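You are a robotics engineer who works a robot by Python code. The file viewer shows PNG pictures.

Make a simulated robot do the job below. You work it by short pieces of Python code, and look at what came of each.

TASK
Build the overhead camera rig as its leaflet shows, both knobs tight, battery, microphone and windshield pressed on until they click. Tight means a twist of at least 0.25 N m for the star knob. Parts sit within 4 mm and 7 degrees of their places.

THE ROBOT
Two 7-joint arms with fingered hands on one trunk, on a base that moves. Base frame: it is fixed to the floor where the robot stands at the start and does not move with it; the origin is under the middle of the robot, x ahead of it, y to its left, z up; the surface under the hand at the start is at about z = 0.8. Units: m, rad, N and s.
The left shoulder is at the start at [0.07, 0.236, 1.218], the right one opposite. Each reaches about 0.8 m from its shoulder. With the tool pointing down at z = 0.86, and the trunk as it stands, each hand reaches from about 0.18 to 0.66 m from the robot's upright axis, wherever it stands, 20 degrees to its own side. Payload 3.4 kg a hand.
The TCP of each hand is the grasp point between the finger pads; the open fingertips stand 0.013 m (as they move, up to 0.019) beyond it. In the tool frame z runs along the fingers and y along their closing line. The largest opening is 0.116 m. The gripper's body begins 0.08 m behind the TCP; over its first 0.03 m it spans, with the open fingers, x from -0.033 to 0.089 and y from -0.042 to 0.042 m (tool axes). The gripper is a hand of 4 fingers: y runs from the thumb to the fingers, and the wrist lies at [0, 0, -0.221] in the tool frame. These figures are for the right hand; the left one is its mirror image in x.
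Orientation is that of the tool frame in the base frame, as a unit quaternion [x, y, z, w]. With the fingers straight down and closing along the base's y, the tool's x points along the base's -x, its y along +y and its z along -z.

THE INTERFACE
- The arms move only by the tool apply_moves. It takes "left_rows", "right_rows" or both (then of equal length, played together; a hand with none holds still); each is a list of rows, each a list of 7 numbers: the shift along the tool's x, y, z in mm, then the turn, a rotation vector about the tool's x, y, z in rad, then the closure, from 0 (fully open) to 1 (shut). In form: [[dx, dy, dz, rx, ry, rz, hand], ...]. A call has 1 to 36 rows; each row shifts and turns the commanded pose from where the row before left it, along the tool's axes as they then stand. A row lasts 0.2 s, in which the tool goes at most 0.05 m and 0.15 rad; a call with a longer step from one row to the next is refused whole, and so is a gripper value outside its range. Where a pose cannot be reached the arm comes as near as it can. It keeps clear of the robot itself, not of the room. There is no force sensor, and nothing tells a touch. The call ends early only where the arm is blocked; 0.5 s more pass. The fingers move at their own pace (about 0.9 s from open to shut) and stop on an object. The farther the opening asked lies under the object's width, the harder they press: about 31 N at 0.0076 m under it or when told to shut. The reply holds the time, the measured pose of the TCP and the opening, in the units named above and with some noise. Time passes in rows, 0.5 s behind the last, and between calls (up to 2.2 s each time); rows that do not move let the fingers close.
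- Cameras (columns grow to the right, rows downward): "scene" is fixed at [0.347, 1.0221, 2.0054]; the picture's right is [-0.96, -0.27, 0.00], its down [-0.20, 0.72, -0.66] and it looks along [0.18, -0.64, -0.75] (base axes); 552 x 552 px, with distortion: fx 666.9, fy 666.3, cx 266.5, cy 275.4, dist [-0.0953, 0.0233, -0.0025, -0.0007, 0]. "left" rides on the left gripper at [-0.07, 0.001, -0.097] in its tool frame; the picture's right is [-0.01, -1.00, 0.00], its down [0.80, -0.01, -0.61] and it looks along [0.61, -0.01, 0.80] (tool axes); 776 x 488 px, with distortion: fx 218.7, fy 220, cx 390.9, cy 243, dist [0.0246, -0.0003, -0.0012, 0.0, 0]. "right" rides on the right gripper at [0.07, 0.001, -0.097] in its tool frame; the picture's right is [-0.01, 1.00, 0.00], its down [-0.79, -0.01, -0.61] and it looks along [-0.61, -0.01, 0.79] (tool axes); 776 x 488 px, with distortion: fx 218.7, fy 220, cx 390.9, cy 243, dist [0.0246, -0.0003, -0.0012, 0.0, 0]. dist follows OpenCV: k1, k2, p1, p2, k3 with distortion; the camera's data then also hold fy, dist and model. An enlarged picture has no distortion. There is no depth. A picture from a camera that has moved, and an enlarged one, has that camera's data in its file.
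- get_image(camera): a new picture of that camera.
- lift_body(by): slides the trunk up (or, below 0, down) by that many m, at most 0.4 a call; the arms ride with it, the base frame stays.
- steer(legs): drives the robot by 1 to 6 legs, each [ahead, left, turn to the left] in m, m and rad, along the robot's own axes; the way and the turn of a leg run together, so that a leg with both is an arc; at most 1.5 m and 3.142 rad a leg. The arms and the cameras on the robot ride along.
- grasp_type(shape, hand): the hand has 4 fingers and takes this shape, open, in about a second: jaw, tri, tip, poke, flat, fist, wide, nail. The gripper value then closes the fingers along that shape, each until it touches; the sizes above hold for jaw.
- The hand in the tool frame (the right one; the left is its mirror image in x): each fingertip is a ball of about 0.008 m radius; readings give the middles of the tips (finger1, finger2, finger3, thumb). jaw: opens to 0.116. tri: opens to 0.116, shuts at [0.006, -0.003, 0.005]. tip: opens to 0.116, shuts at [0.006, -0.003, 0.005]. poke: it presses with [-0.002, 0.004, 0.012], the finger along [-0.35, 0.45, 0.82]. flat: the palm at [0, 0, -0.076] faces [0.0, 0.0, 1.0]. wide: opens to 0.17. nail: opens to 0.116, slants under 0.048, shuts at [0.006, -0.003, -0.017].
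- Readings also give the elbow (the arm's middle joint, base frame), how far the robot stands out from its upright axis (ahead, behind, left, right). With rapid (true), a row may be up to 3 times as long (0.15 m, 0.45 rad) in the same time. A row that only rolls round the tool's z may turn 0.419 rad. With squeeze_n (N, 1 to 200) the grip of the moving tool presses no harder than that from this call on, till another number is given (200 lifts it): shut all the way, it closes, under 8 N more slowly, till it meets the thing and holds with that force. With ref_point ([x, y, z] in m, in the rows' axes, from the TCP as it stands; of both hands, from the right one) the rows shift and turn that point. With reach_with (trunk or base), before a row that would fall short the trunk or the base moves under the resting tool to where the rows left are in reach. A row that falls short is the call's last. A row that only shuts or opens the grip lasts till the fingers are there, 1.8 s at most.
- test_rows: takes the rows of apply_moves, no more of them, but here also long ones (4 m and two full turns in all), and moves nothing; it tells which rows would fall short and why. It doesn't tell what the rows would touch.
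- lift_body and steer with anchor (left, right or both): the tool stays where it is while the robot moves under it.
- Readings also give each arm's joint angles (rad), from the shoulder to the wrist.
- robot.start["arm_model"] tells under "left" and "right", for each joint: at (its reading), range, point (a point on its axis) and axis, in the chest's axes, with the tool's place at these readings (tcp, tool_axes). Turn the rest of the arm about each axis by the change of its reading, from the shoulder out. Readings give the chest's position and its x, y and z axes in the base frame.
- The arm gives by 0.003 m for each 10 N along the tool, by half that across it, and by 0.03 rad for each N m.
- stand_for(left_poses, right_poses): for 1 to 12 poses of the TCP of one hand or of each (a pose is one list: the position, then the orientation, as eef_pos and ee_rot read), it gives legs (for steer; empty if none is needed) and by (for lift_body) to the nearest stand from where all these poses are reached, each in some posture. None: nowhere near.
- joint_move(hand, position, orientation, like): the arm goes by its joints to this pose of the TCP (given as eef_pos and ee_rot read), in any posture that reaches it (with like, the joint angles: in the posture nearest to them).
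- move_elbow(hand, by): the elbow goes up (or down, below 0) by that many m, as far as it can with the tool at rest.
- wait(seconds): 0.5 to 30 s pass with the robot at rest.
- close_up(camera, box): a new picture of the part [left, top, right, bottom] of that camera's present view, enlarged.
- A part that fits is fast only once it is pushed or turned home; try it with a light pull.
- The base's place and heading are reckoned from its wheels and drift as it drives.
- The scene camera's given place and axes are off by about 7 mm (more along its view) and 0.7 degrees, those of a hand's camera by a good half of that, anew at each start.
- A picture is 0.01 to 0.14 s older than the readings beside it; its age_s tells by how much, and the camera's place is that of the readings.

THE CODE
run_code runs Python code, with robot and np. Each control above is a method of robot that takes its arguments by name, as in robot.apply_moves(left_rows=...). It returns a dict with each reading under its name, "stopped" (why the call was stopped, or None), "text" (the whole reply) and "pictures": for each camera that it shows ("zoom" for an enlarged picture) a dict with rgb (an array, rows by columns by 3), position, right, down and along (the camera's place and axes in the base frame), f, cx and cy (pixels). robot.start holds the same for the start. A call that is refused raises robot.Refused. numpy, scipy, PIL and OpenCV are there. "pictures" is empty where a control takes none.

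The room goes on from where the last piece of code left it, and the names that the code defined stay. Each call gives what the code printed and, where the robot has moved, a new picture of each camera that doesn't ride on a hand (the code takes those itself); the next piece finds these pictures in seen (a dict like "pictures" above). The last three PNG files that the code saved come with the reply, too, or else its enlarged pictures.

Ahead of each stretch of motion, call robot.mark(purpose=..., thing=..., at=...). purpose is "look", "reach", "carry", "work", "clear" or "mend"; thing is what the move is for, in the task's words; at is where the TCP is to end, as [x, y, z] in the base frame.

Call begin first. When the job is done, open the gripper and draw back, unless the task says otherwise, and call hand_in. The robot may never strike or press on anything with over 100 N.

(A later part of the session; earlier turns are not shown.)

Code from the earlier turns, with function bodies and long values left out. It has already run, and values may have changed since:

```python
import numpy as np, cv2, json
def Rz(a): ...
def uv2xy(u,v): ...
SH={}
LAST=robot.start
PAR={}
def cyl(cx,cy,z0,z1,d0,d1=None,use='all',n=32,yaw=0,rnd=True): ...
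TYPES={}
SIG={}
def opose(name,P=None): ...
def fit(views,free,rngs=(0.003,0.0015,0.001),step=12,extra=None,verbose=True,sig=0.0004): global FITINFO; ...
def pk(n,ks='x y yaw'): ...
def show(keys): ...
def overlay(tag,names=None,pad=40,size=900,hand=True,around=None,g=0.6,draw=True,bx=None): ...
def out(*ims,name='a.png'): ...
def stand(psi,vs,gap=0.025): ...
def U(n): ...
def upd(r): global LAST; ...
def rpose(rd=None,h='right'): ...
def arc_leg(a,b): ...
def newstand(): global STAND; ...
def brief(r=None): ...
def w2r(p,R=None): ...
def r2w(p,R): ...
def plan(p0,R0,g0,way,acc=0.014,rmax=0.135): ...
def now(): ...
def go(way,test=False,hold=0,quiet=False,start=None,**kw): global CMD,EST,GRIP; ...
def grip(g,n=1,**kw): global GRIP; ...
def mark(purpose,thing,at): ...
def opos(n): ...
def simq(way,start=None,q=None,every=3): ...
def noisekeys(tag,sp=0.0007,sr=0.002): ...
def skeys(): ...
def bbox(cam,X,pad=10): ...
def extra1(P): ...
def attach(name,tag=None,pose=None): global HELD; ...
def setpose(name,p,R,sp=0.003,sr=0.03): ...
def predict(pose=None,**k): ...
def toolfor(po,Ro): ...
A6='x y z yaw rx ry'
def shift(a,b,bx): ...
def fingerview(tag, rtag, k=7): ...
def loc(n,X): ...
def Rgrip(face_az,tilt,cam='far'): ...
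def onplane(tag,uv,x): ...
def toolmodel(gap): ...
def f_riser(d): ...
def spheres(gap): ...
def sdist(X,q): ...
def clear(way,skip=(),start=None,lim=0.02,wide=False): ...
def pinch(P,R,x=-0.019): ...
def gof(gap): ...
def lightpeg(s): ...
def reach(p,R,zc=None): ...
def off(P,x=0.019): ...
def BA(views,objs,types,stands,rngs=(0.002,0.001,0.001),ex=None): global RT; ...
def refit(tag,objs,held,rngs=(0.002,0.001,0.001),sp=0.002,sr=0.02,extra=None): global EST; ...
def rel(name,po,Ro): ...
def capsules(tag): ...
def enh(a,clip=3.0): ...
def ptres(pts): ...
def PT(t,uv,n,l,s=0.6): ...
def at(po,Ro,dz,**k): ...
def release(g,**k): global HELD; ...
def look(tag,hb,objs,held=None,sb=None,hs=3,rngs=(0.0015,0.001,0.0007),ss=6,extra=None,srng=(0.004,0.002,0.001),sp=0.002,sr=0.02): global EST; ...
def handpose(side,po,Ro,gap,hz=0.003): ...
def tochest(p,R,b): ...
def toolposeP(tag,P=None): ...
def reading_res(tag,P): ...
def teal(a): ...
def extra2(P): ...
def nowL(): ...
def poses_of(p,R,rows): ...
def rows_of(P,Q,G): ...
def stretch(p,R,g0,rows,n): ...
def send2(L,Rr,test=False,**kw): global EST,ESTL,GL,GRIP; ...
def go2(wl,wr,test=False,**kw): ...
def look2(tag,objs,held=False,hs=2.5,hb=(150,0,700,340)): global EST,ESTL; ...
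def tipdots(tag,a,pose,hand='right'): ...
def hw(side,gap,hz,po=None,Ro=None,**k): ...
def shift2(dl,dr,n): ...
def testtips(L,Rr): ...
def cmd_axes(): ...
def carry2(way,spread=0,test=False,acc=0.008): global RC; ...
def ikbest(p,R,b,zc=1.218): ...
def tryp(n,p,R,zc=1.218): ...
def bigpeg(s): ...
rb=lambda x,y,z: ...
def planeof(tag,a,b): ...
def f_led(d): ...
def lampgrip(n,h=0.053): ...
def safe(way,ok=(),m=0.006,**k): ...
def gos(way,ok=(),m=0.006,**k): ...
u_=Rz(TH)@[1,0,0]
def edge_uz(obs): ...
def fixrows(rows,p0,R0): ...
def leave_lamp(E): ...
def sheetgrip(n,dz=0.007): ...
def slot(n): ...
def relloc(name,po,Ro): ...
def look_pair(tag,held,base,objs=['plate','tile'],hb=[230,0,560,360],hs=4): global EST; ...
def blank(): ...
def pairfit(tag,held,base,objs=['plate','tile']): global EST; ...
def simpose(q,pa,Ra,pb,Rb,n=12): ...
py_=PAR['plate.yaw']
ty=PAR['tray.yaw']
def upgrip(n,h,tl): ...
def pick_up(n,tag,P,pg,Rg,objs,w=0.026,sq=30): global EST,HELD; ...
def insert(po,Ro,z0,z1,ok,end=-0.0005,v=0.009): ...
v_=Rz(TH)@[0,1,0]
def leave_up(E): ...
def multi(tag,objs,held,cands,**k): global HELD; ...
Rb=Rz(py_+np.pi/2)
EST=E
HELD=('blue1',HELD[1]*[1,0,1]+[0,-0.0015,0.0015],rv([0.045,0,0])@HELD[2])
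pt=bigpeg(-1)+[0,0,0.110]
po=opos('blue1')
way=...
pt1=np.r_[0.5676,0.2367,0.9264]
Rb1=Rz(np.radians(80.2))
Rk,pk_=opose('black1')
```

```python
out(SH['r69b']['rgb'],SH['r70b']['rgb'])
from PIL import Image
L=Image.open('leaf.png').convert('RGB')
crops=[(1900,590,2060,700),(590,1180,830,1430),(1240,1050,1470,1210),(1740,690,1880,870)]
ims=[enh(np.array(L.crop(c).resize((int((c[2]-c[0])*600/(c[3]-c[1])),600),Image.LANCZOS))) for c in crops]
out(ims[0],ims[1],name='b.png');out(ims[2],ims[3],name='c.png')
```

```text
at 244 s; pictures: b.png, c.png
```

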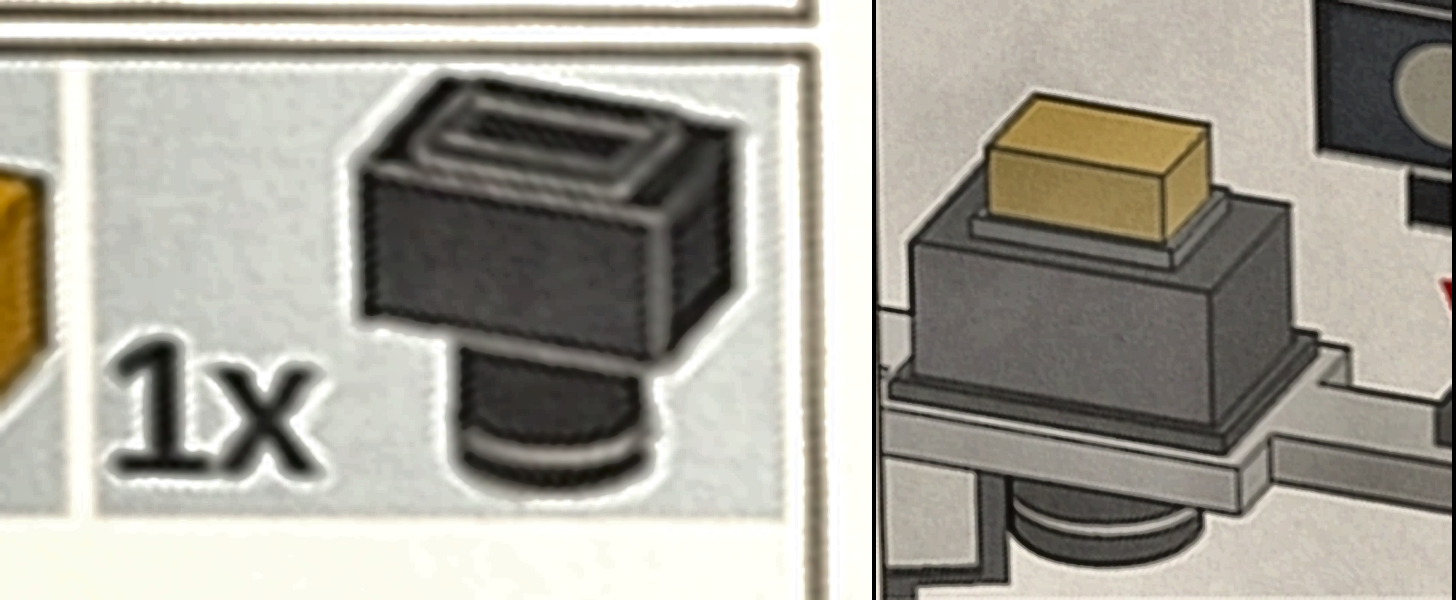

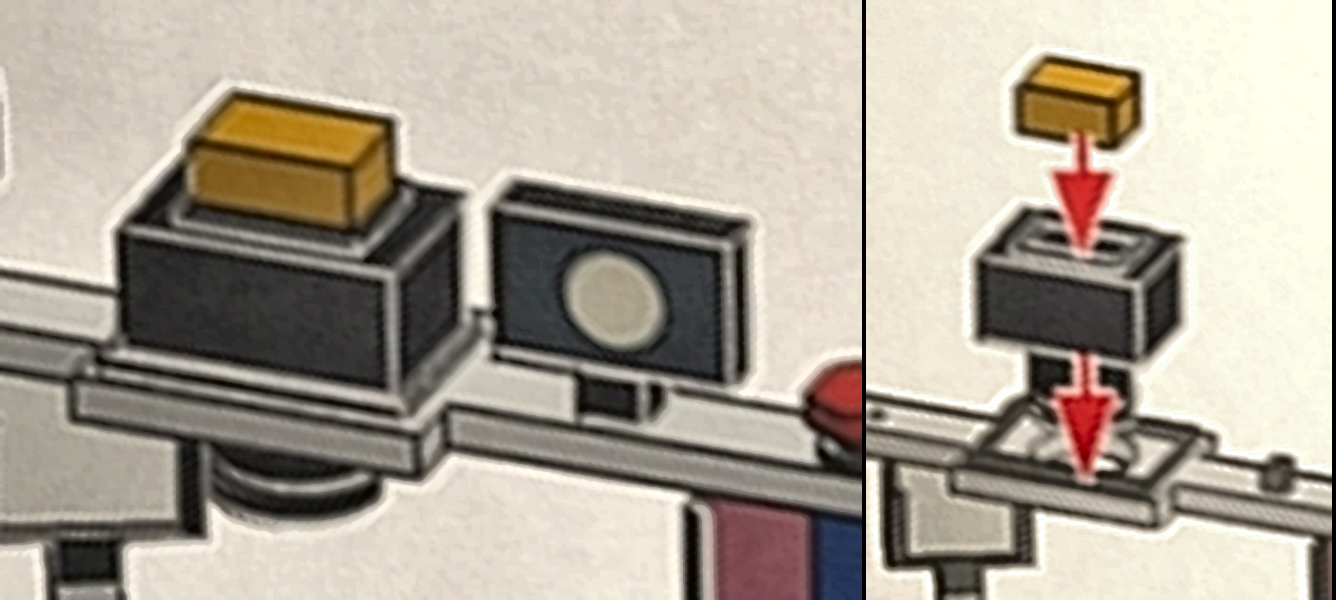

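```python
a=SH['r69b']['rgb'];b=SH['r70b']['rgb'];print(a.shape,b.shape)
import cv2
out(enh(cv2.resize(a,None,fx=900/a.shape[0],fy=900/a.shape[0])),enh(cv2.resize(b,None,fx=900/b.shape[0],fy=900/b.shape[0])),name='d.png')
```

```text
(1600, 1104, 3) (1600, 1104, 3)
at 244 s; pictures: d.png
```

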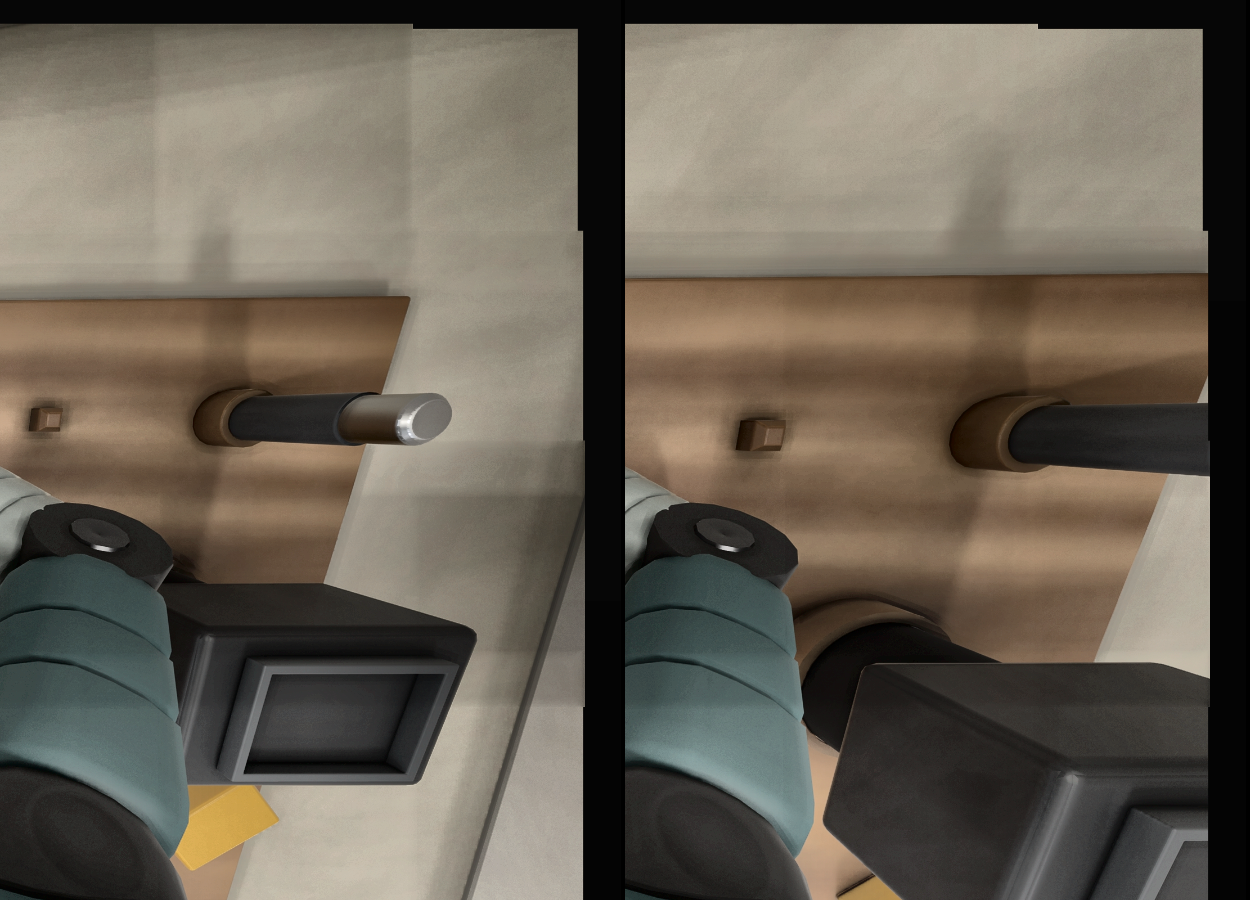

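```python
fit({'s69b':['bar'],'s57':['bar'],'sT2':['bar']},pk('bar','x y yaw'),rngs=(0.002,0.001));show(pk('bar','x y z yaw'))
print(FITINFO['blocks'])
E=EST;H0=HELD;HELD=None
Rbar,pbar=opose('bar');yb=PAR['bar.yaw']
ptop=(opos('blue1')+opos('blue2'))/2;ptop[2]=0.8164+0.2;d=opos('blue2')-opos('blue1');yr=np.arctan2(d[1],d[0])-np.pi/2;print(ptop,np.degrees(yr),np.linalg.norm(d))
for sg in (1,-1):
    Rg=Rgrip(yb+sg*np.pi/2,0);pg=pbar+[0,0,0.012]
    Rm=Rgrip((py_+np.pi/2+yb+sg*np.pi/2)/2,0.15)
    way=[dict(p=E[0]-0.035*v_+[0,0,0.03],v=0.022,r=0.02),dict(p=(E[0]+pg)/2+[0.02,0,0.07],R=Rm,v=0.04,r=0.04),dict(p=pg+[0,0,0.06],R=Rg,v=0.035),dict(p=pg,v=0.02),dict(p=pg+[0,0,0.25],v=0.04),dict(p=ptop+[0,0,0.06],R=Rgrip(yr+sg*np.pi/2,0),v=0.045),dict(p=ptop+[0,0,0.012],v=0.02)]
    print(sg);simq(way)
HELD=H0
for j in robot.start['arm_model']['right']['joints'] if 'joints' in robot.start['arm_model']['right'] else []: print(j['range'])
```

```text
fit n 692 inl 1.0 med 0.12
bar.x=577.99(0.04); bar.y=-134.98(0.08); bar.z=820.73(0.00); bar.yaw=-17.21(0.02)
{('s69b', 'bar'): (149, 1.0), ('s57', 'bar'): (93, 0.99), ('sT2', 'bar'): (450, 1.0)}
[0.6    0.4136 1.0164] -10.433180688963095 0.35907805398376486
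1
3 [0.56  0.169 1.026] [ 1.16  2.34 -1.31  2.31 -1.17  1.06 -2.29] el [ 0.3  -0.08  1.29] 0.0
6 [0.585 0.062 0.992] [ 1.1   2.34 -1.42  2.06 -1.22  1.14 -2.5 ] el [ 0.31 -0.08  1.3 ] 0.0
9 [ 0.585 -0.033  0.947] [ 1.09  2.33 -1.6   1.85 -1.26  1.08 -2.7 ] el [ 0.31 -0.08  1.29] 0.0
12 [ 0.579 -0.121  0.898] [ 1.14  2.25 -1.81  1.59 -1.26  1.   -2.89] el [ 0.32 -0.08  1.27] 0.0
15 [ 0.578 -0.135  0.856] [ 1.2   2.17 -1.96  1.48 -1.24  0.91 -2.93] el [ 0.34 -0.08  1.26] 0.0001
18 [ 0.578 -0.135  0.967] [ 1.09  2.36 -1.63  1.6  -1.22  1.18 -2.93] el [ 0.3  -0.08  1.3 ] 0.0
21 [ 0.579 -0.12   1.08 ] [ 1.    2.46 -1.31  1.61 -1.14  1.44 -2.91] el [ 0.28 -0.07  1.33] 0.0
24 [0.584 0.012 1.081] [ 0.92  2.44 -1.12  1.96 -1.12  1.39 -2.53] el [ 0.29 -0.06  1.34] 0.0
27 [0.589 0.146 1.079] [ 0.74  2.22 -0.79  2.11 -1.13  1.39 -2.12] el [ 0.36 -0.05  1.34] 0.0001
30 [0.595 0.279 1.078] [-0.02  1.77  0.18  2.03 -1.32  1.63 -1.7 ] el [0.47 0.01 1.28] 0.0
33 [0.599 0.399 1.075] [-0.6   2.29  0.54  1.78 -1.02  1.3  -1.67] el [0.49 0.13 1.36] 0.0001
36 [0.6   0.414 1.028] [-0.72  2.34  0.54  1.77 -1.05  1.18 -1.65] el [0.5  0.15 1.35] 0.0
-1
3 [0.559 0.179 1.027] [ 1.16  2.34 -1.3   2.34 -1.18  1.02 -2.22] el [ 0.3  -0.08  1.29] 0.0
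6 [0.566 0.146 1.019] [ 1.08  2.42 -1.31  2.35 -1.24  0.95 -1.86] el [ 0.29 -0.08  1.31] 0.0
9 [0.574 0.111 1.008] [ 0.98  2.45 -1.31  2.33 -1.31  0.9  -1.48] el [ 0.29 -0.07  1.33] 0.0
12 [0.582 0.076 0.997] [ 0.88  2.44 -1.3   2.27 -1.36  0.89 -1.09] el [ 0.3  -0.06  1.35] 0.0
15 [0.588 0.041 0.985] [ 0.78  2.41 -1.3   2.18 -1.37  0.92 -0.73] el [ 0.31 -0.05  1.35] 0.0
18 [ 0.587 -0.002  0.963] [ 0.75  2.39 -1.4   2.07 -1.32  0.87 -0.49] el [ 0.32 -0.05  1.35] 0.0
21 [ 0.584 -0.046  0.94 ] [ 0.74  2.35 -1.51  1.93 -1.24  0.83 -0.26] el [ 0.33 -0.05  1.34] 0.0
24 [ 0.581 -0.089  0.917] [ 0.75  2.28 -1.63  1.76 -1.12  0.81 -0.07] el [ 0.34 -0.06  1.33] 0.0
27 [ 0.579 -0.126  0.892] [ 0.78  2.2  -1.74  1.58 -0.97  0.81  0.1 ] el [ 0.36 -0.06  1.31] 0.0
30 [ 0.578 -0.135  0.855] [ 0.83  2.1  -1.86  1.48 -0.93  0.74  0.09] el [ 0.37 -0.06  1.29] 0.0001
33 [ 0.578 -0.135  0.966] [ 0.75  2.35 -1.6   1.6  -0.94  0.98  0.1 ] el [ 0.33 -0.06  1.34] 0.0
36 [ 0.579 -0.121  1.08 ] [ 0.69  2.52 -1.35  1.61 -0.87  1.25  0.1 ] el [ 0.3  -0.04  1.38] 0.0
39 [0.584 0.012 1.081] [ 0.74  2.51 -1.1   1.96 -0.99  1.27  0.54] el [ 0.3  -0.04  1.38] 0.0
42 [0.589 0.145 1.079] [ 0.53  2.37 -0.73  2.11 -0.99  1.24  0.93] el [ 0.35 -0.02  1.39] 0.0001
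45 [0.595 0.278 1.078] [ 0.03  2.19 -0.09  2.03 -1.02  1.27  1.29] el [0.44 0.03 1.38] 0.0001
48 [0.599 0.399 1.075] [-0.51  2.41  0.38  1.78 -0.88  1.2   1.39] el [0.48 0.14 1.39] 0.0
51 [0.6   0.414 1.028] [-0.64  2.45  0.39  1.77 -0.91  1.08  1.42] el [0.49 0.16 1.38] 0.0
at 244 s; pictures: none, as the robot has not moved
```

```python
am=robot.start['arm_model']['right'];print(am.keys() if isinstance(am,dict) else type(am))
try:
    for j in am['joints']: print(j['range'])
except Exception as e: print(am)
HELD=None
Rg=Rgrip(yb+np.pi/2,0);pg=pbar+[0,0,0.012]
Rm=Rgrip((py_+np.pi/2+yb+np.pi/2)/2,0.15)
way=[dict(p=E[0]-0.035*v_+[0,0,0.03],v=0.022,r=0.02),dict(p=(E[0]+pg)/2+[0.02,0,0.07],R=Rm,v=0.04,r=0.04),dict(p=pg+[0,0,0.06],R=Rg,v=0.035),dict(p=pg,v=0.02),dict(p=pg+[0,0,0.25],v=0.045),dict(p=ptop+[0,0,0.06],R=Rgrip(yr+np.pi/2,0),v=0.048)]
go(way,test=True)
HELD=H0
```

```text
dict_keys(['at', 'range', 'point', 'axis', 'slides', 'tcp', 'tool_axes'])
{'at': [1.07582, 0.8039, -0.9259, 1.87937, -1.82701, 1.92056, 2.49024], 'range': [[-1.15192, 2.96706], [-0.40143, 2.56563], [-2.56563, 2.56563], [0.03491, 2.51327], [-2.86234, 2.86234], [-2.00713, 2.00713], [-3.00197, 3.00197]], 'point': [[0.0664, -0.1694, 0.0003], [0.0664, -0.2363, 0.0003], [0.1165, -0.2953, -0.0266], [0.2563, -0.4173, -0.082], [0.3351, -0.3596, -0.0552], [0.4523, -0.2054, 0.0161], [0.4526, -0.2054, -0.0389]], 'axis': [[0.0, -1.0, -0.0001], [-0.4723, 0.0001, -0.8814], [0.6116, -0.7201, -0.3278], [-0.004, -0.4172, 0.9088], [0.568, 0.747, 0.3455], [-0.7952, 0.6064, -0.0039], [0.0049, 0.0, -1.0]], 'slides': [False, False, False, False, False, False, False], 'tcp': [0.4534, -0.2054, -0.2053], 'tool_axes': [[-1.0, 0.0001, -0.0049], [0.0001, 1.0, 0.0], [0.0049, 0.0, -1.0]]}
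drift fix [-2.  -0.2 -2.4]
34 rows: every row is in reach
right fingertips at the last pose, as now bent (base frame): [[0.624, 0.433, 1.073], [0.604, 0.398, 1.073], [0.595, 0.4, 1.073], [0.589, 0.439, 1.074]]
at 244 s; pictures: scene
```

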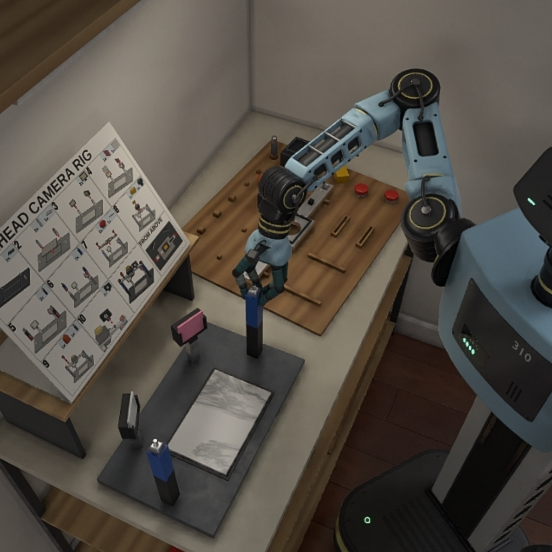

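```python
E=EST
mark('clear','blue upright',E[0]-0.035*v_+[0,0,0.03])
release(gof(0.042),n=2);EST=E
Rg=Rgrip(yb+np.pi/2,0);pg=pbar+[0,0,0.0068+0.005-0.001]
way=[dict(p=E[0]-0.035*v_+[0,0,0.025],v=0.022,r=0.02),dict(p=(E[0]+pg)/2+[0.01,0,0.06],R=Rm,g=gof(0.098),v=0.04,r=0.04),dict(p=pg+[0,0,0.045],R=Rg,v=0.03)]
mark('reach','crossbar',pg)
gos(way,ok=['blue1'],m=0.004)
look('75',[130,0,650,488],['tray','bar','mon'],sb=bbox('scene',[opos('bar')+0.2*v_,opos('bar')-0.2*v_,opos('bar')+[0,0,0.1]],20),hs=2.5,srng=(0.005,0.003,0.0015,0.001))
off(pbar+[0,0,0.0068],0)
out(overlay('r75',['bar','tray','mon']),overlay('s75',['bar']))
```

```text
w 0.0423 tips [[0.0193, 0.0288, 0.0048], [-0.0191, 0.0298, 0.0047], [-0.018, -0.0285, 0.0052], [0.0197, -0.0292, 0.0042]] pos [0.5641, 0.2237, 0.999]
clearance: 14 rows; {'blue1': (6.0, 2, [19.0, 29.0, 5.0])}
drift fix [ 1.1 -1.2 -0.3]
14 rows; err mm [ 0.5 -0.1 -0.8] deg [-0.28 -0.2  -0.01]
t 249.5 pos [0.5811, -0.1307, 0.8757] q [0.804, 0.594, 0.0, 0.003] w 0.0983 j [1.182, 2.222, -1.902, 1.531, -1.262, 0.949, -2.92] el [0.3287, -0.0831, 1.2651] base [0.0607, 0.3063, 0.754] cz 1.2201
{'r:tray': (13, 1.0), 'r:bar': (545, 0.98), 'r:mon': (13, 0.92)}
noise [ 1.3  1.   0.   1.8  0.8 -0.3] tool [ 0.5796 -0.1335  0.8764]
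pinch offset (tool axes, mm) [-1.8 -1.3 43.9]
at 249 s; pictures: scene, a.png
```

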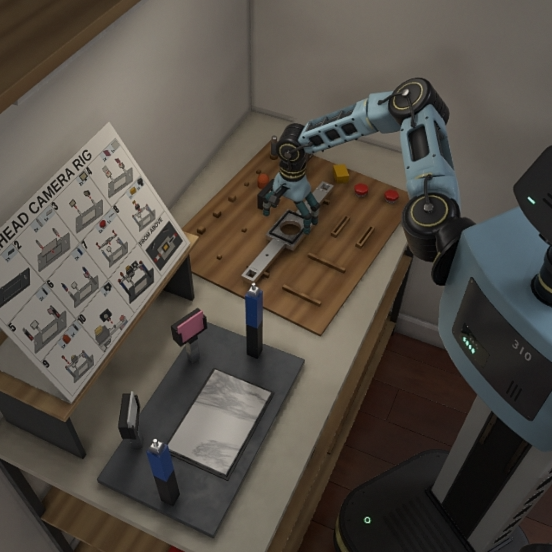

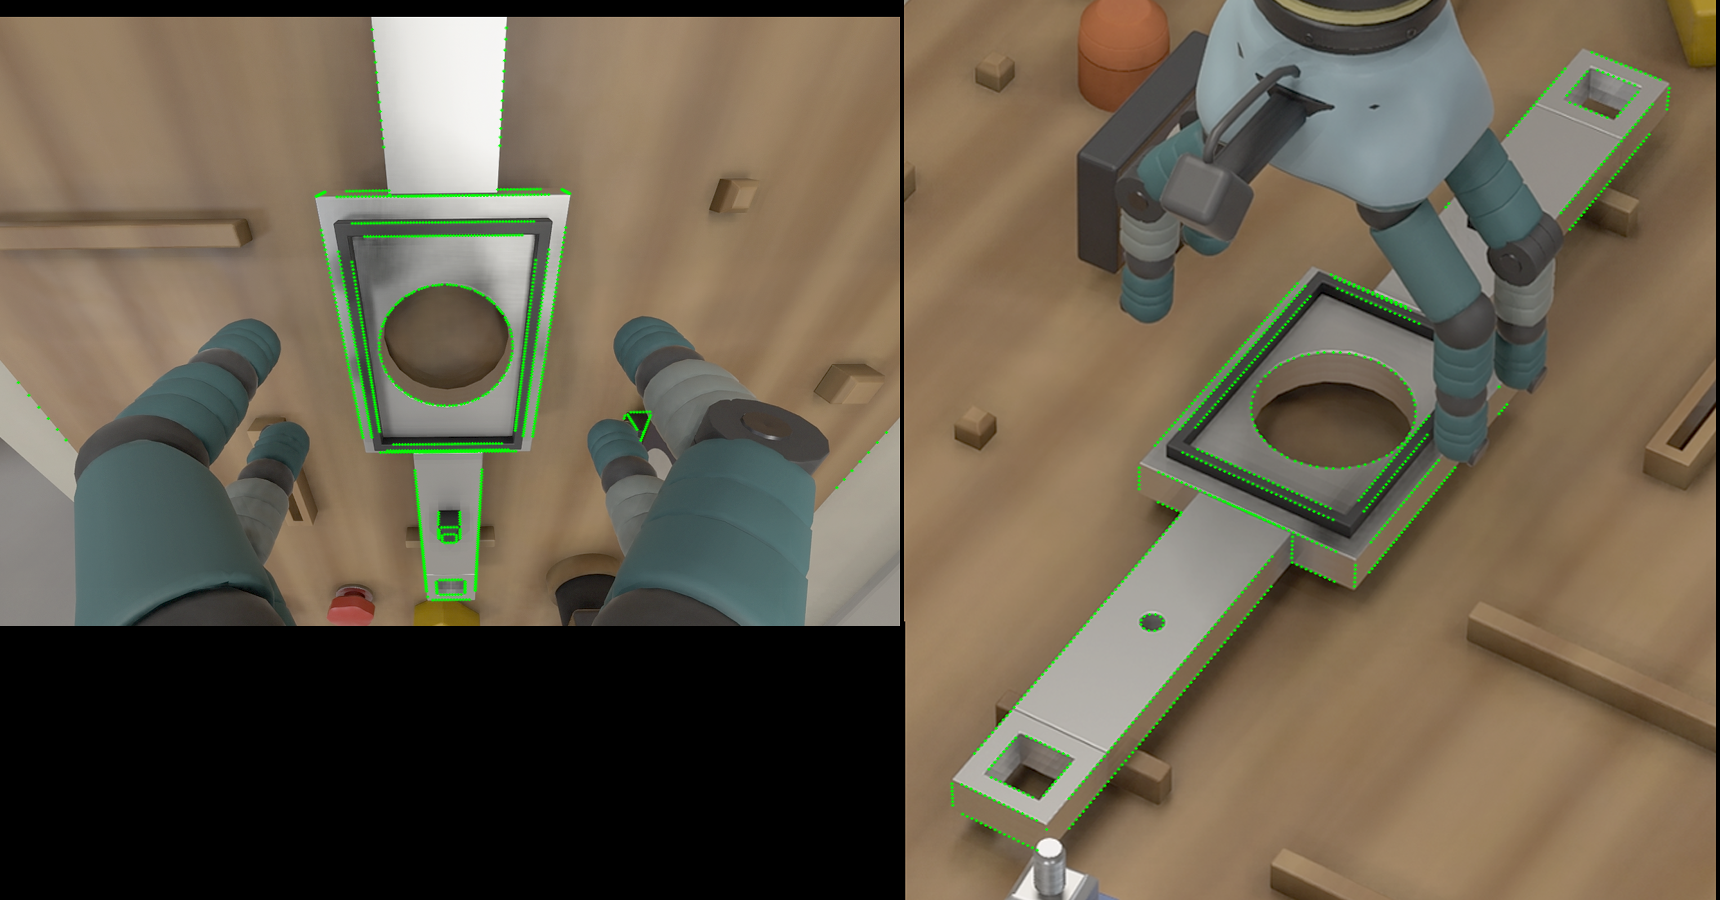

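```python
pg=pbar+[0,0,0.0098]
gos([dict(p=pg,v=0.016)],ok=['bar'],m=0.004)
look('76',[130,0,650,488],['tray','bar'],hs=2.5)
off(pbar+[0,0,0.0068],0)
E=EST;grip(1.0,n=3);EST=E;attach('bar',pose=E)
mark('carry','crossbar',ptop+[0,0,0.01])
gos([dict(p=E[0]+[0,0,0.025],v=0.010)],ok=['bar','held-tray'],m=0.002)
look('77',[130,0,650,488],['tray','mon'],'bar',sb=bbox('scene',[opos('bar')+0.2*v_,opos('bar')-0.2*v_,opos('bar')+[0,0,0.1]],20),hs=2.5,rngs=(0.003,0.002,0.001,0.0007),sp=0.003,sr=0.04)
print(LAST['right_fingertips'])
out(overlay('r77',['bar','tray','mon']),overlay('s77',['bar']))
```

```text
clearance: 4 rows; {'bar': (8.2, 4, [19.0, -57.0, -1.0]), 'tray': (8.6, 4, [19.0, -57.0, 5.0])}
4 rows; err mm [-1.1 -0.5 -0.3] deg [-0.13  0.04  0.04]
t 250.7 pos [0.5795, -0.1312, 0.8302] q [0.804, 0.594, 0.0, 0.003] w 0.0983 j [1.239, 2.142, -2.047, 1.461, -1.241, 0.853, -2.939] el [0.3438, -0.0792, 1.2469] base [0.0607, 0.3063, 0.754] cz 1.2152
{'r:tray': (16, 0.94), 'r:bar': (528, 0.93)}
noise [ 4.4  1.8 -1.7  1.9  0.6 -0.5] tool [ 0.578  -0.1346  0.831 ]
pinch offset (tool axes, mm) [-0.4  0.1 -1.5]
w 0.0716 tips [[0.019, 0.0461, 0.0044], [-0.0197, 0.0465, 0.0049], [-0.0197, -0.0432, 0.0042], [0.019, -0.0432, 0.005]] pos [0.5791, -0.1311, 0.83]
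in hand: p [-0.4  0.  10.3] rot [-180.    -0.2   89.9]
clearance: 3 rows; {'tray': (12.1, 1, [19.0, -8.0, 5.0]), 'held-tray': (15.4, 1, '')}
3 rows; err mm [-1.6 -0.7  0.6] deg [-0.12 -0.15  0.14]
t 253.4 pos [0.579, -0.1309, 0.8566] q [0.804, 0.595, 0.001, 0.003] w 0.0716 j [1.194, 2.194, -1.957, 1.506, -1.25, 0.906, -2.93] el [0.3354, -0.0801, 1.2561] base [0.0607, 0.3063, 0.754] cz 1.2152
fit n 883 inl 0.99 med 0.16
bar.x=579.17(0.08); bar.y=-136.00(0.20); bar.z=844.99(0.16); bar.yaw=-17.24(0.03); bar.rx=0.46(0.08); bar.ry=0.08(0.19)
in hand: p [-0.4  1.1 10.4] rot [-179.5   -0.5   90. ]
{'r:tray': (16, 1.0), 'r:mon': (15, 0.87), 'r:bar': (511, 0.98), 's:bar': (341, 1.0)}
noise [0.7 1.  0.2 2.  0.4 0.2] tool [ 0.5782 -0.1353  0.8554]
[[0.019, 0.0461, 0.0044], [-0.0197, 0.0465, 0.0049], [-0.0197, -0.0432, 0.0042], [0.019, -0.0432, 0.005]]
at 253 s; pictures: scene, a.png
```

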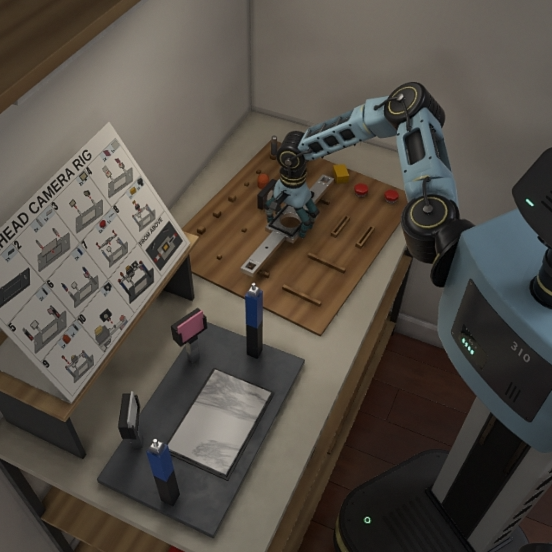

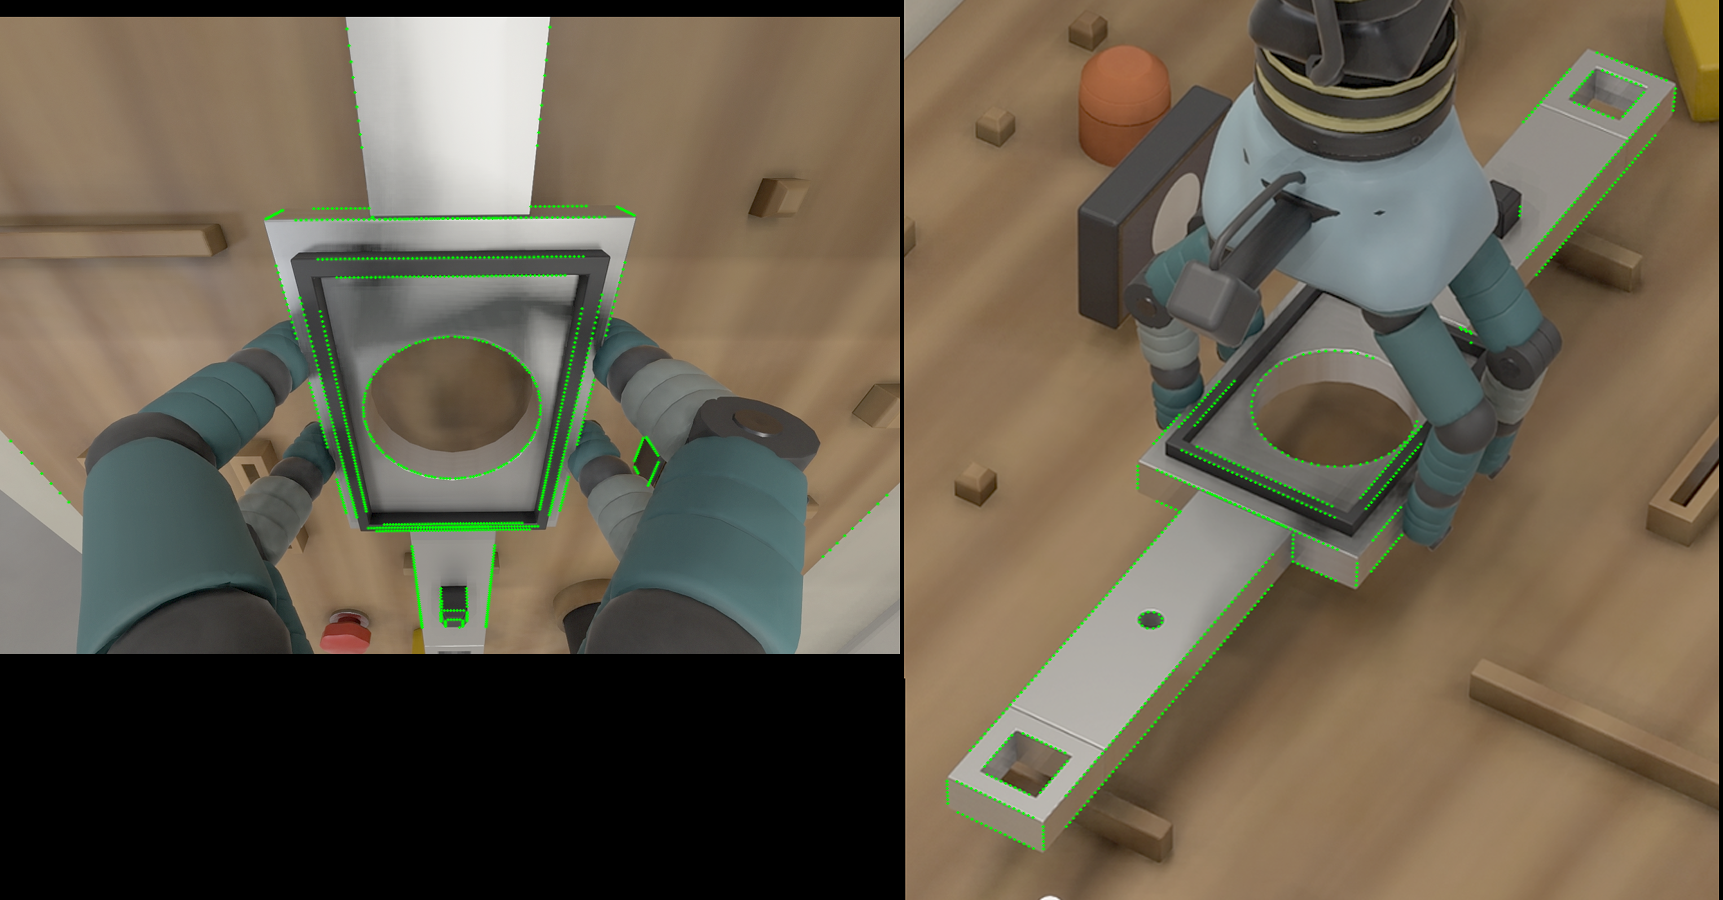

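```python
Rr=Rz(yr);po=opos('bar')
way=[at(np.r_[po[:2]+0.02*v_[:2]-0.01*u_[:2],1.01],Rz(yb+0.02),0,v=0.03,r=0.03),at(np.r_[uv2xy(0.555,0.09),1.072],Rz(yb+0.06),0,v=0.03,r=0.03),at(ptop-0.05*v_,Rr,0.052,v=0.035,r=0.02),at(ptop,Rr,0.042,v=0.02)]
print(clear(way,lim=0.04));simq(way)
gos(way,m=0.008)
look('78',[130,0,650,488],['plate','tile'],'bar',sb=bbox('scene',[ptop+0.2*v_,ptop-0.2*v_,ptop+0.2*v_+[0,0,0.07],ptop-0.2*v_+[0,0,0.07],ptop+0.2*v_-[0,0,0.09]],20),hs=2.5,srng=(0.005,0.003,0.0015,0.001))
rel('bar',ptop,Rr)
out(overlay('r78',['bar','plate','tile','blue1']),overlay('s78',['bar','blue1','blue2']))
```

```text
clearance: 24 rows; {'tray': (38.0, 1, [19.0, -8.0, 5.0]), 'held-tray': (39.7, 1, ''), 'held-cam': (39.5, 2, ''), 'held-blue1': (12.4, 24, ''), 'blue1': (19.5, 18, [-19.0, -8.0, 5.0]), 'held-blue2': (12.6, 24, '')}
{'tray': (np.float64(0.0379828151198442), 1, [19.0, -8.0, 5.0]), 'held-tray': (np.float64(0.039739255983440525), 1, ''), 'held-cam': (np.float64(0.03950920451931918), 2, ''), 'held-blue1': (np.float64(0.01235269581503819), 24, ''), 'blue1': (np.float64(0.019474533070825202), 18, [-19.0, -8.0, 5.0]), 'held-blue2': (np.float64(0.012588520522414156), 24, '')}
3 [ 0.576 -0.126  0.924] [ 1.11  2.32 -1.73  1.63 -1.26  1.06 -2.89] el [ 0.31 -0.08  1.28] 0.0
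6 [ 0.572 -0.111  1.013] [ 1.04  2.45 -1.48  1.73 -1.21  1.26 -2.86] el [ 0.28 -0.08  1.31] 0.0
9 [ 0.564 -0.039  1.064] [ 0.98  2.53 -1.26  1.95 -1.16  1.36 -2.69] el [ 0.27 -0.07  1.34] 0.0
12 [0.566 0.056 1.082] [ 0.9   2.46 -1.03  2.12 -1.11  1.38 -2.41] el [ 0.29 -0.06  1.35] 0.0
15 [0.574 0.16  1.081] [ 0.72  2.24 -0.73  2.17 -1.12  1.39 -2.07] el [ 0.36 -0.04  1.35] 0.0001
18 [0.582 0.265 1.08 ] [ 0.23  1.87 -0.09  2.09 -1.25  1.56 -1.72] el [ 0.45 -0.    1.3 ] 0.0001
21 [0.59  0.364 1.078] [-0.46  2.19  0.47  1.89 -1.08  1.35 -1.66] el [0.49 0.09 1.35] 0.0001
24 [0.599 0.414 1.069] [-0.65  2.36  0.57  1.74 -1.    1.28 -1.66] el [0.5  0.14 1.36] 0.0
clearance: 24 rows; {'blue1': (19.5, 18, [-19.0, -8.0, 5.0]), 'held-blue2': (12.6, 24, ''), 'held-blue1': (12.4, 24, '')}
drift fix [-3.9 -0.8 -0.2]
24 rows; err mm [-0.5  0.   0.4] deg [0.18 0.02 0.14]
t 259.3 pos [0.5997, 0.4187, 1.0692] q [0.767, 0.642, 0.0, 0.005] w 0.0713 j [-0.628, 2.335, 0.562, 1.772, -1.018, 1.278, -1.651] el [0.4985, 0.1432, 1.3686] base [0.0607, 0.3063, 0.754] cz 1.2182
fit n 1076 inl 0.99 med 0.23
bar.x=601.78(0.09); bar.y=414.63(0.16); bar.z=1059.69(0.23); bar.yaw=-10.37(0.03); bar.rx=0.38(0.07); bar.ry=0.12(0.19)
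in hand: p [-0.3  1.4 10.3] rot [-179.3   -0.6   90.1]
{'r:plate': (65, 0.95), 'r:tile': (15, 1.0), 'r:bar': (512, 1.0), 's:bar': (484, 0.99)}
noise [ 1.4  0.8  2.1  1.5 -0.2 -0.5] tool [0.6004 0.4153 1.07  ]
bar vs place: mm [ 1.8   1.02 43.29] deg [0.38 0.12 0.06]
at 259 s; pictures: scene, a.png
```

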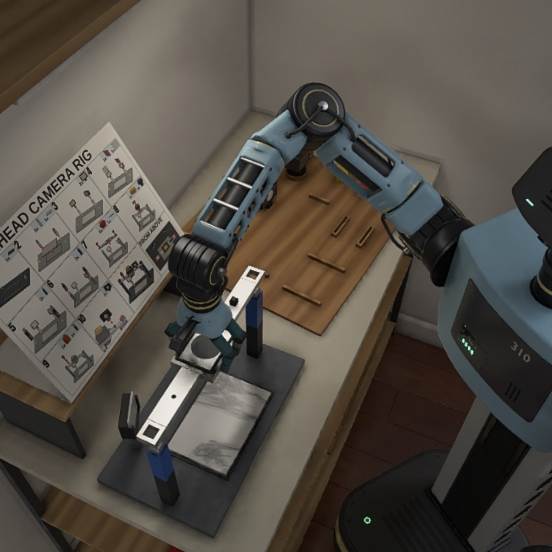

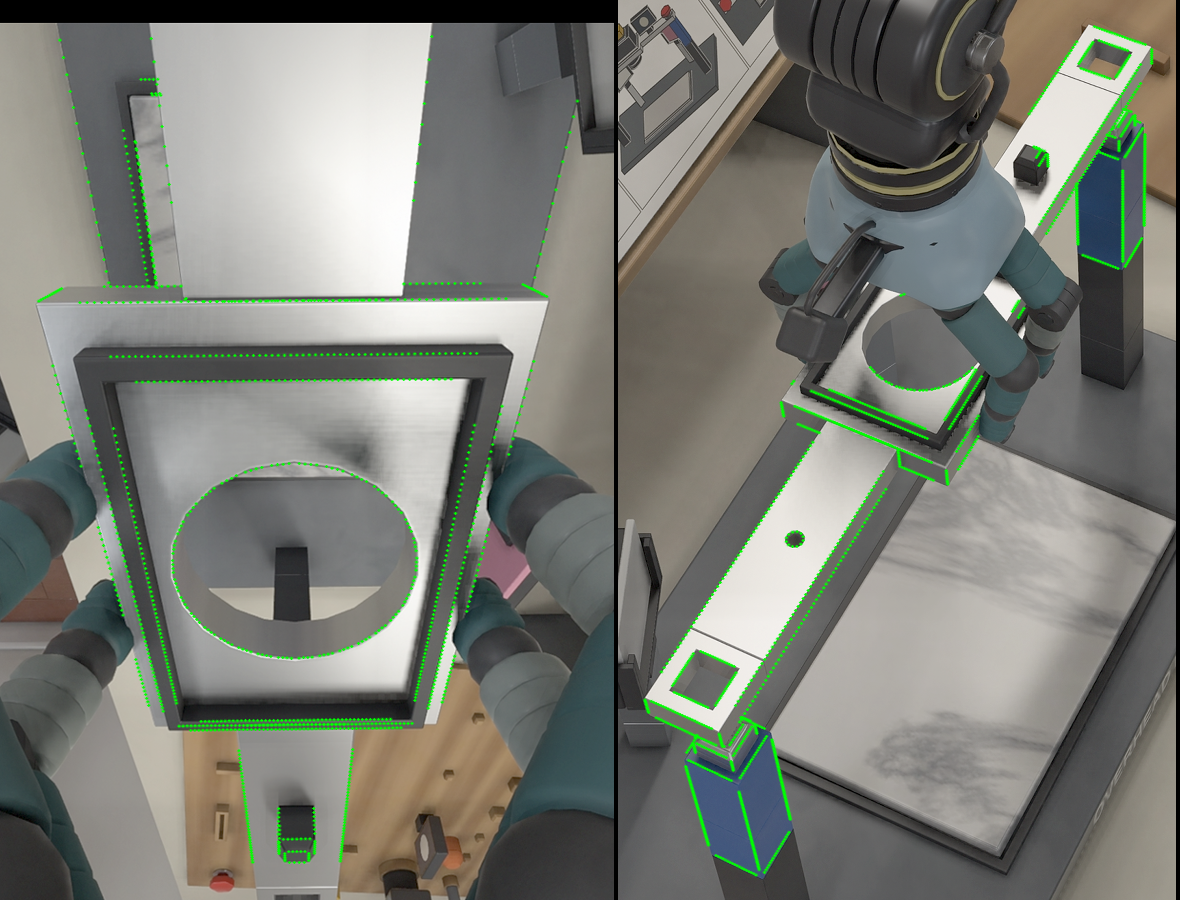

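```python
def blues(tag):
    for b,k in (('blue1','black1'),('blue2','black2')):
        R_,p_=opose(b);p_[2]=0.9264;setpose(b,p_,R_,sp=0.0007,sr=0.006);SIG[b+'.z']=0.0002
    fit({tag:['blue1','blue2','bar']},pk('blue1',A6)+pk('blue2',A6),rngs=(0.0012,0.0007));show(pk('blue1',A6)+pk('blue2',A6))
    s=[loc(b,np.array([0,0,0.100])) if False else opos(b)+opose(b)[0]@[0,0,0.100] for b in ('blue1','blue2')]
    d=s[1]-s[0];print(np.round(s,4),np.linalg.norm(d));pt=(s[0]+s[1])/2;pt[2]=1.0164
    return pt,np.arctan2(d[1],d[0])-np.pi/2
ptop,yr=blues('s78');Rr=Rz(yr);print(ptop,np.degrees(yr))
gos([at(ptop,Rr,0.034,v=0.006,r=0.003),at(ptop,Rr,0.019,v=0.007)],ok=['held-blue1','held-blue2'],m=0.004)
look('79',[130,0,650,488],['plate','tile'],'bar',sb=bbox('scene',[ptop+0.2*v_,ptop-0.2*v_,ptop+0.2*v_+[0,0,0.05],ptop-0.2*v_+[0,0,0.05],ptop+0.2*v_-[0,0,0.09]],20),hs=2.5)
rel('bar',ptop,Rr)
out(overlay('s79',['bar','blue2'],around=[opos('blue2')+[0,0,0.05],opos('blue2')+[0,0,0.14]],pad=130,size=700),overlay('s79',['bar','blue1'],around=[opos('blue1')+[0,0,0.05],opos('blue1')+[0,0,0.14]],pad=110,size=700))
```

```text
fit n 733 inl 0.99 med 0.16
blue1.x=567.95(0.13); blue1.y=236.65(0.26); blue1.z=926.44(0.20); blue1.yaw=79.65(0.25); blue1.rx=-0.03(0.18); blue1.ry=-0.01(0.11); blue2.x=631.95(0.15); blue2.y=590.61(0.19); blue2.z=926.38(0.20); blue2.yaw=78.72(0.25); blue2.rx=0.18(0.13); blue2.ry=0.12(0.11)
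[[0.5679 0.2367 1.0264]
 [0.6322 0.5903 1.0264]] 0.35938831367494667
[0.6    0.4135 1.0164] -10.294210378102484
clearance: 4 rows; {'held-blue1': (5.9, 3, ''), 'held-blue2': (5.8, 3, '')}
4 rows; err mm [-2.  -1.3 -0.4] deg [-0.28 -0.06 -0.05]
t 260.7 pos [0.5979, 0.4173, 1.0453] q [0.767, 0.642, -0.003, 0.01] w 0.0713 j [-0.665, 2.337, 0.539, 1.796, -1.047, 1.222, -1.632] el [0.501, 0.1456, 1.3646] base [0.0607, 0.3063, 0.754] cz 1.2182
fit n 1087 inl 0.99 med 0.23
bar.x=600.25(0.08); bar.y=412.46(0.14); bar.z=1035.21(0.20); bar.yaw=-10.41(0.03); bar.rx=-0.14(0.07); bar.ry=0.13(0.20)
in hand: p [-0.3  1.4 10.3] rot [-179.2   -0.6   90.1]
{'r:plate': (89, 0.93), 'r:tile': (18, 1.0), 'r:bar': (512, 1.0), 's:bar': (468, 0.99)}
noise [ 0.6 -0.1  0.4  1.5  0.3  0.2] tool [0.5989 0.4132 1.0455]
bar vs place: mm [ 0.21 -1.04 18.81] deg [-0.14  0.13 -0.11]
at 261 s; pictures: scene, a.png
```

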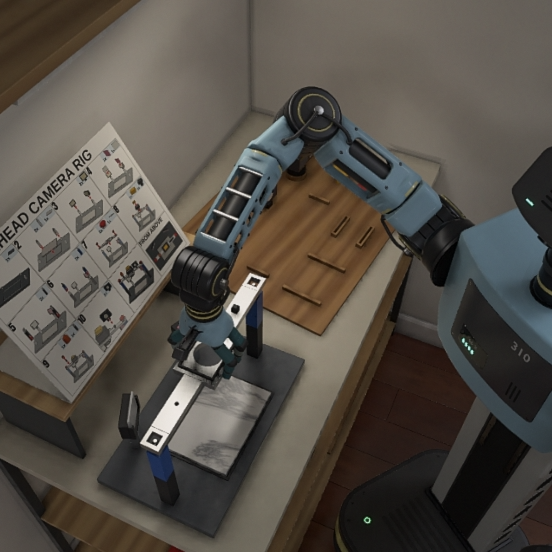

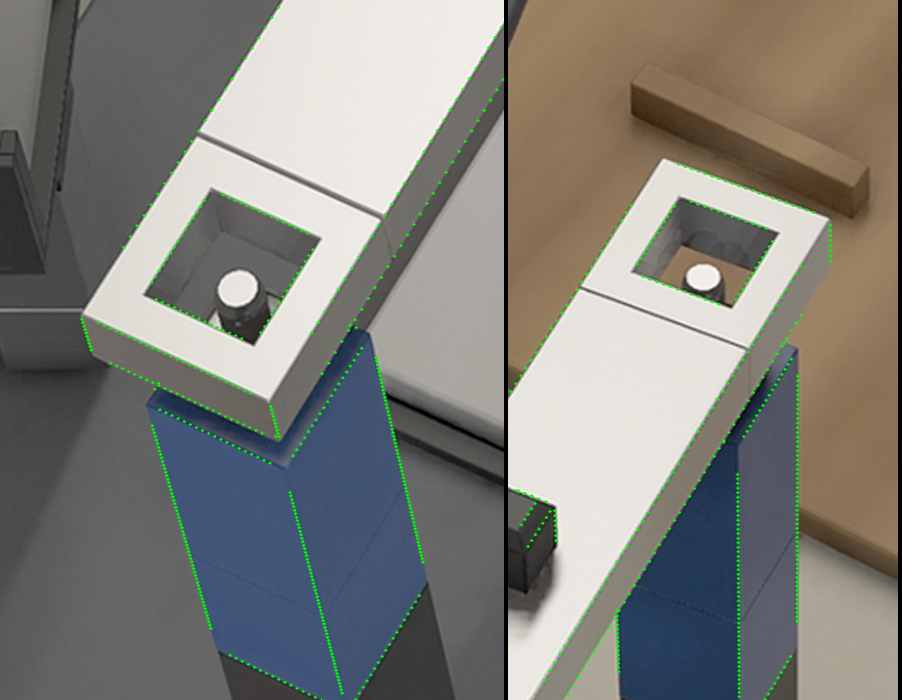

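```python
gos([at(ptop,Rr,0.015,v=0.004,r=0.001),at(ptop,Rr,-0.001,v=0.005)],ok=['held-blue1','held-blue2'],m=0.004)
look('80',[130,0,650,488],['plate','tile'],'bar',sb=bbox('scene',[ptop+0.2*v_,ptop-0.2*v_,ptop+0.2*v_+[0,0,0.05],ptop-0.2*v_+[0,0,0.05],ptop+0.2*v_-[0,0,0.09]],20),hs=2.5)
rel('bar',ptop,Rr)
out(overlay('s80',['bar','blue2'],around=[opos('blue2')+[0,0,0.05],opos('blue2')+[0,0,0.13]],pad=130,size=700),overlay('s80',['bar','blue1'],around=[opos('blue1')+[0,0,0.05],opos('blue1')+[0,0,0.13]],pad=110,size=700))
```

```text
clearance: 5 rows; {'held-blue1': (-0.8, 5, ''), 'held-blue2': (-0.8, 5, '')}
5 rows; err mm [-1.4  0.6  0.6] deg [-0.08 -0.01 -0.07]
t 262.1 pos [0.5985, 0.4192, 1.0262] q [0.767, 0.642, -0.002, 0.009] w 0.0713 j [-0.705, 2.346, 0.529, 1.799, -1.066, 1.175, -1.621] el [0.504, 0.1517, 1.3532] base [0.0607, 0.3063, 0.754] cz 1.2181
fit n 1099 inl 0.99 med 0.24
bar.x=599.58(0.08); bar.y=413.72(0.13); bar.z=1017.17(0.19); bar.yaw=-10.35(0.03); bar.rx=0.05(0.07); bar.ry=0.13(0.19)
in hand: p [-0.3  1.4 10.1] rot [-179.1   -0.7   90.1]
{'r:plate': (102, 0.99), 'r:tile': (19, 1.0), 'r:bar': (513, 1.0), 's:bar': (465, 0.99)}
noise [ 1.3  2.8 -0.8  1.4 -0.   1.2] tool [0.5982 0.4144 1.0273]
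bar vs place: mm [-0.46  0.22  0.77] deg [ 0.05  0.13 -0.06]
at 262 s; pictures: scene, a.png
```

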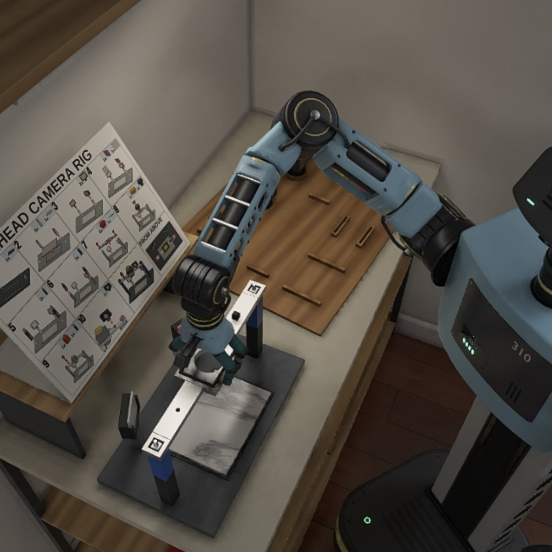

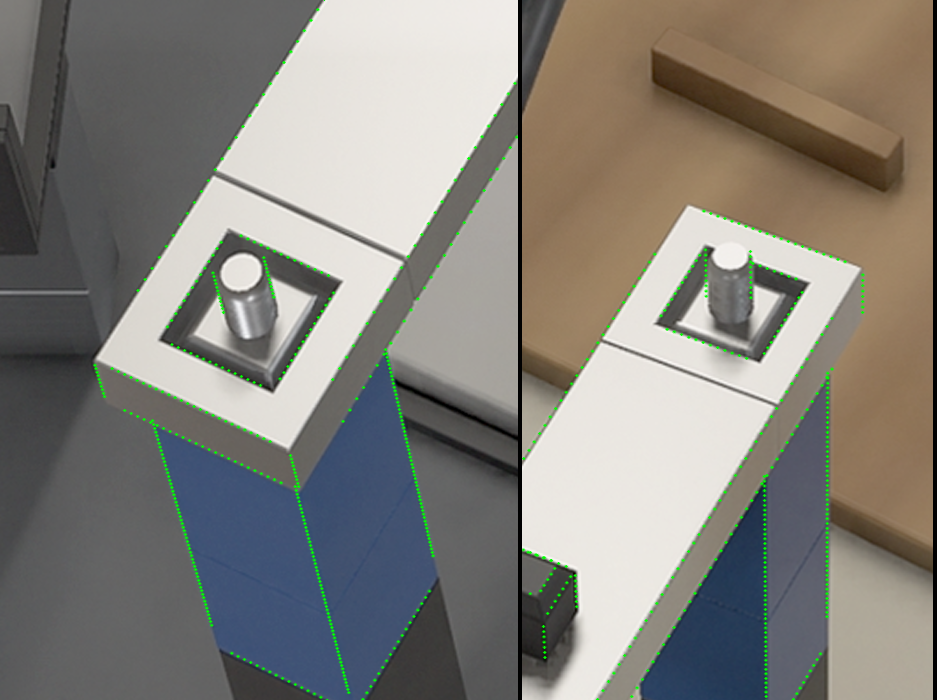

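```python
print(TYPES['Knob']);print(TYPES['Cam']);print(TYPES['Mic'])
print(cyl(0,0,0,0.01,0.03,n=7,rnd=False))
ims=[overlay(t,[n],around=[opos(n),opos(n)+[0,0,0.02]],pad=110,size=600,draw=False) for t,n in (('s69b','knob1'),('s69b','knob2'),('sT2','knob1'))]
out(*ims)
```

```text
(<function <lambda> at 0x7fd78c490fe0>, ['h0', 'd0', 'z0', 'H', 'd'])
(<function <lambda> at 0x7fd78c491e40>, ['z0', 'z1', 'sx', 'sy', 'rh', 'rx', 'ry', 'rw', 'ld'])
(<function <lambda> at 0x7fd78c491da0>, ['h0', 'd0', 'h1', 'd1', 'H', 'd2'])
{'V': array([[ 0.015 ,  0.    ,  0.    ],
       [ 0.0094,  0.0117,  0.    ],
       [-0.0033,  0.0146,  0.    ],
       [-0.0135,  0.0065,  0.    ],
       [-0.0135, -0.0065,  0.    ],
       [-0.0033, -0.0146,  0.    ],
       [ 0.0094, -0.0117,  0.    ],
       [ 0.015 ,  0.    ,  0.01  ],
       [ 0.0094,  0.0117,  0.01  ],
       [-0.0033,  0.0146,  0.01  ],
       [-0.0135,  0.0065,  0.01  ],
       [-0.0135, -0.0065,  0.01  ],
       [-0.0033, -0.0146,  0.01  ],
       [ 0.0094, -0.0117,  0.01  ]]), 'n': 7, 'round': False, 'use': 'all', 'solid': True}
at 262 s; pictures: a.png
```

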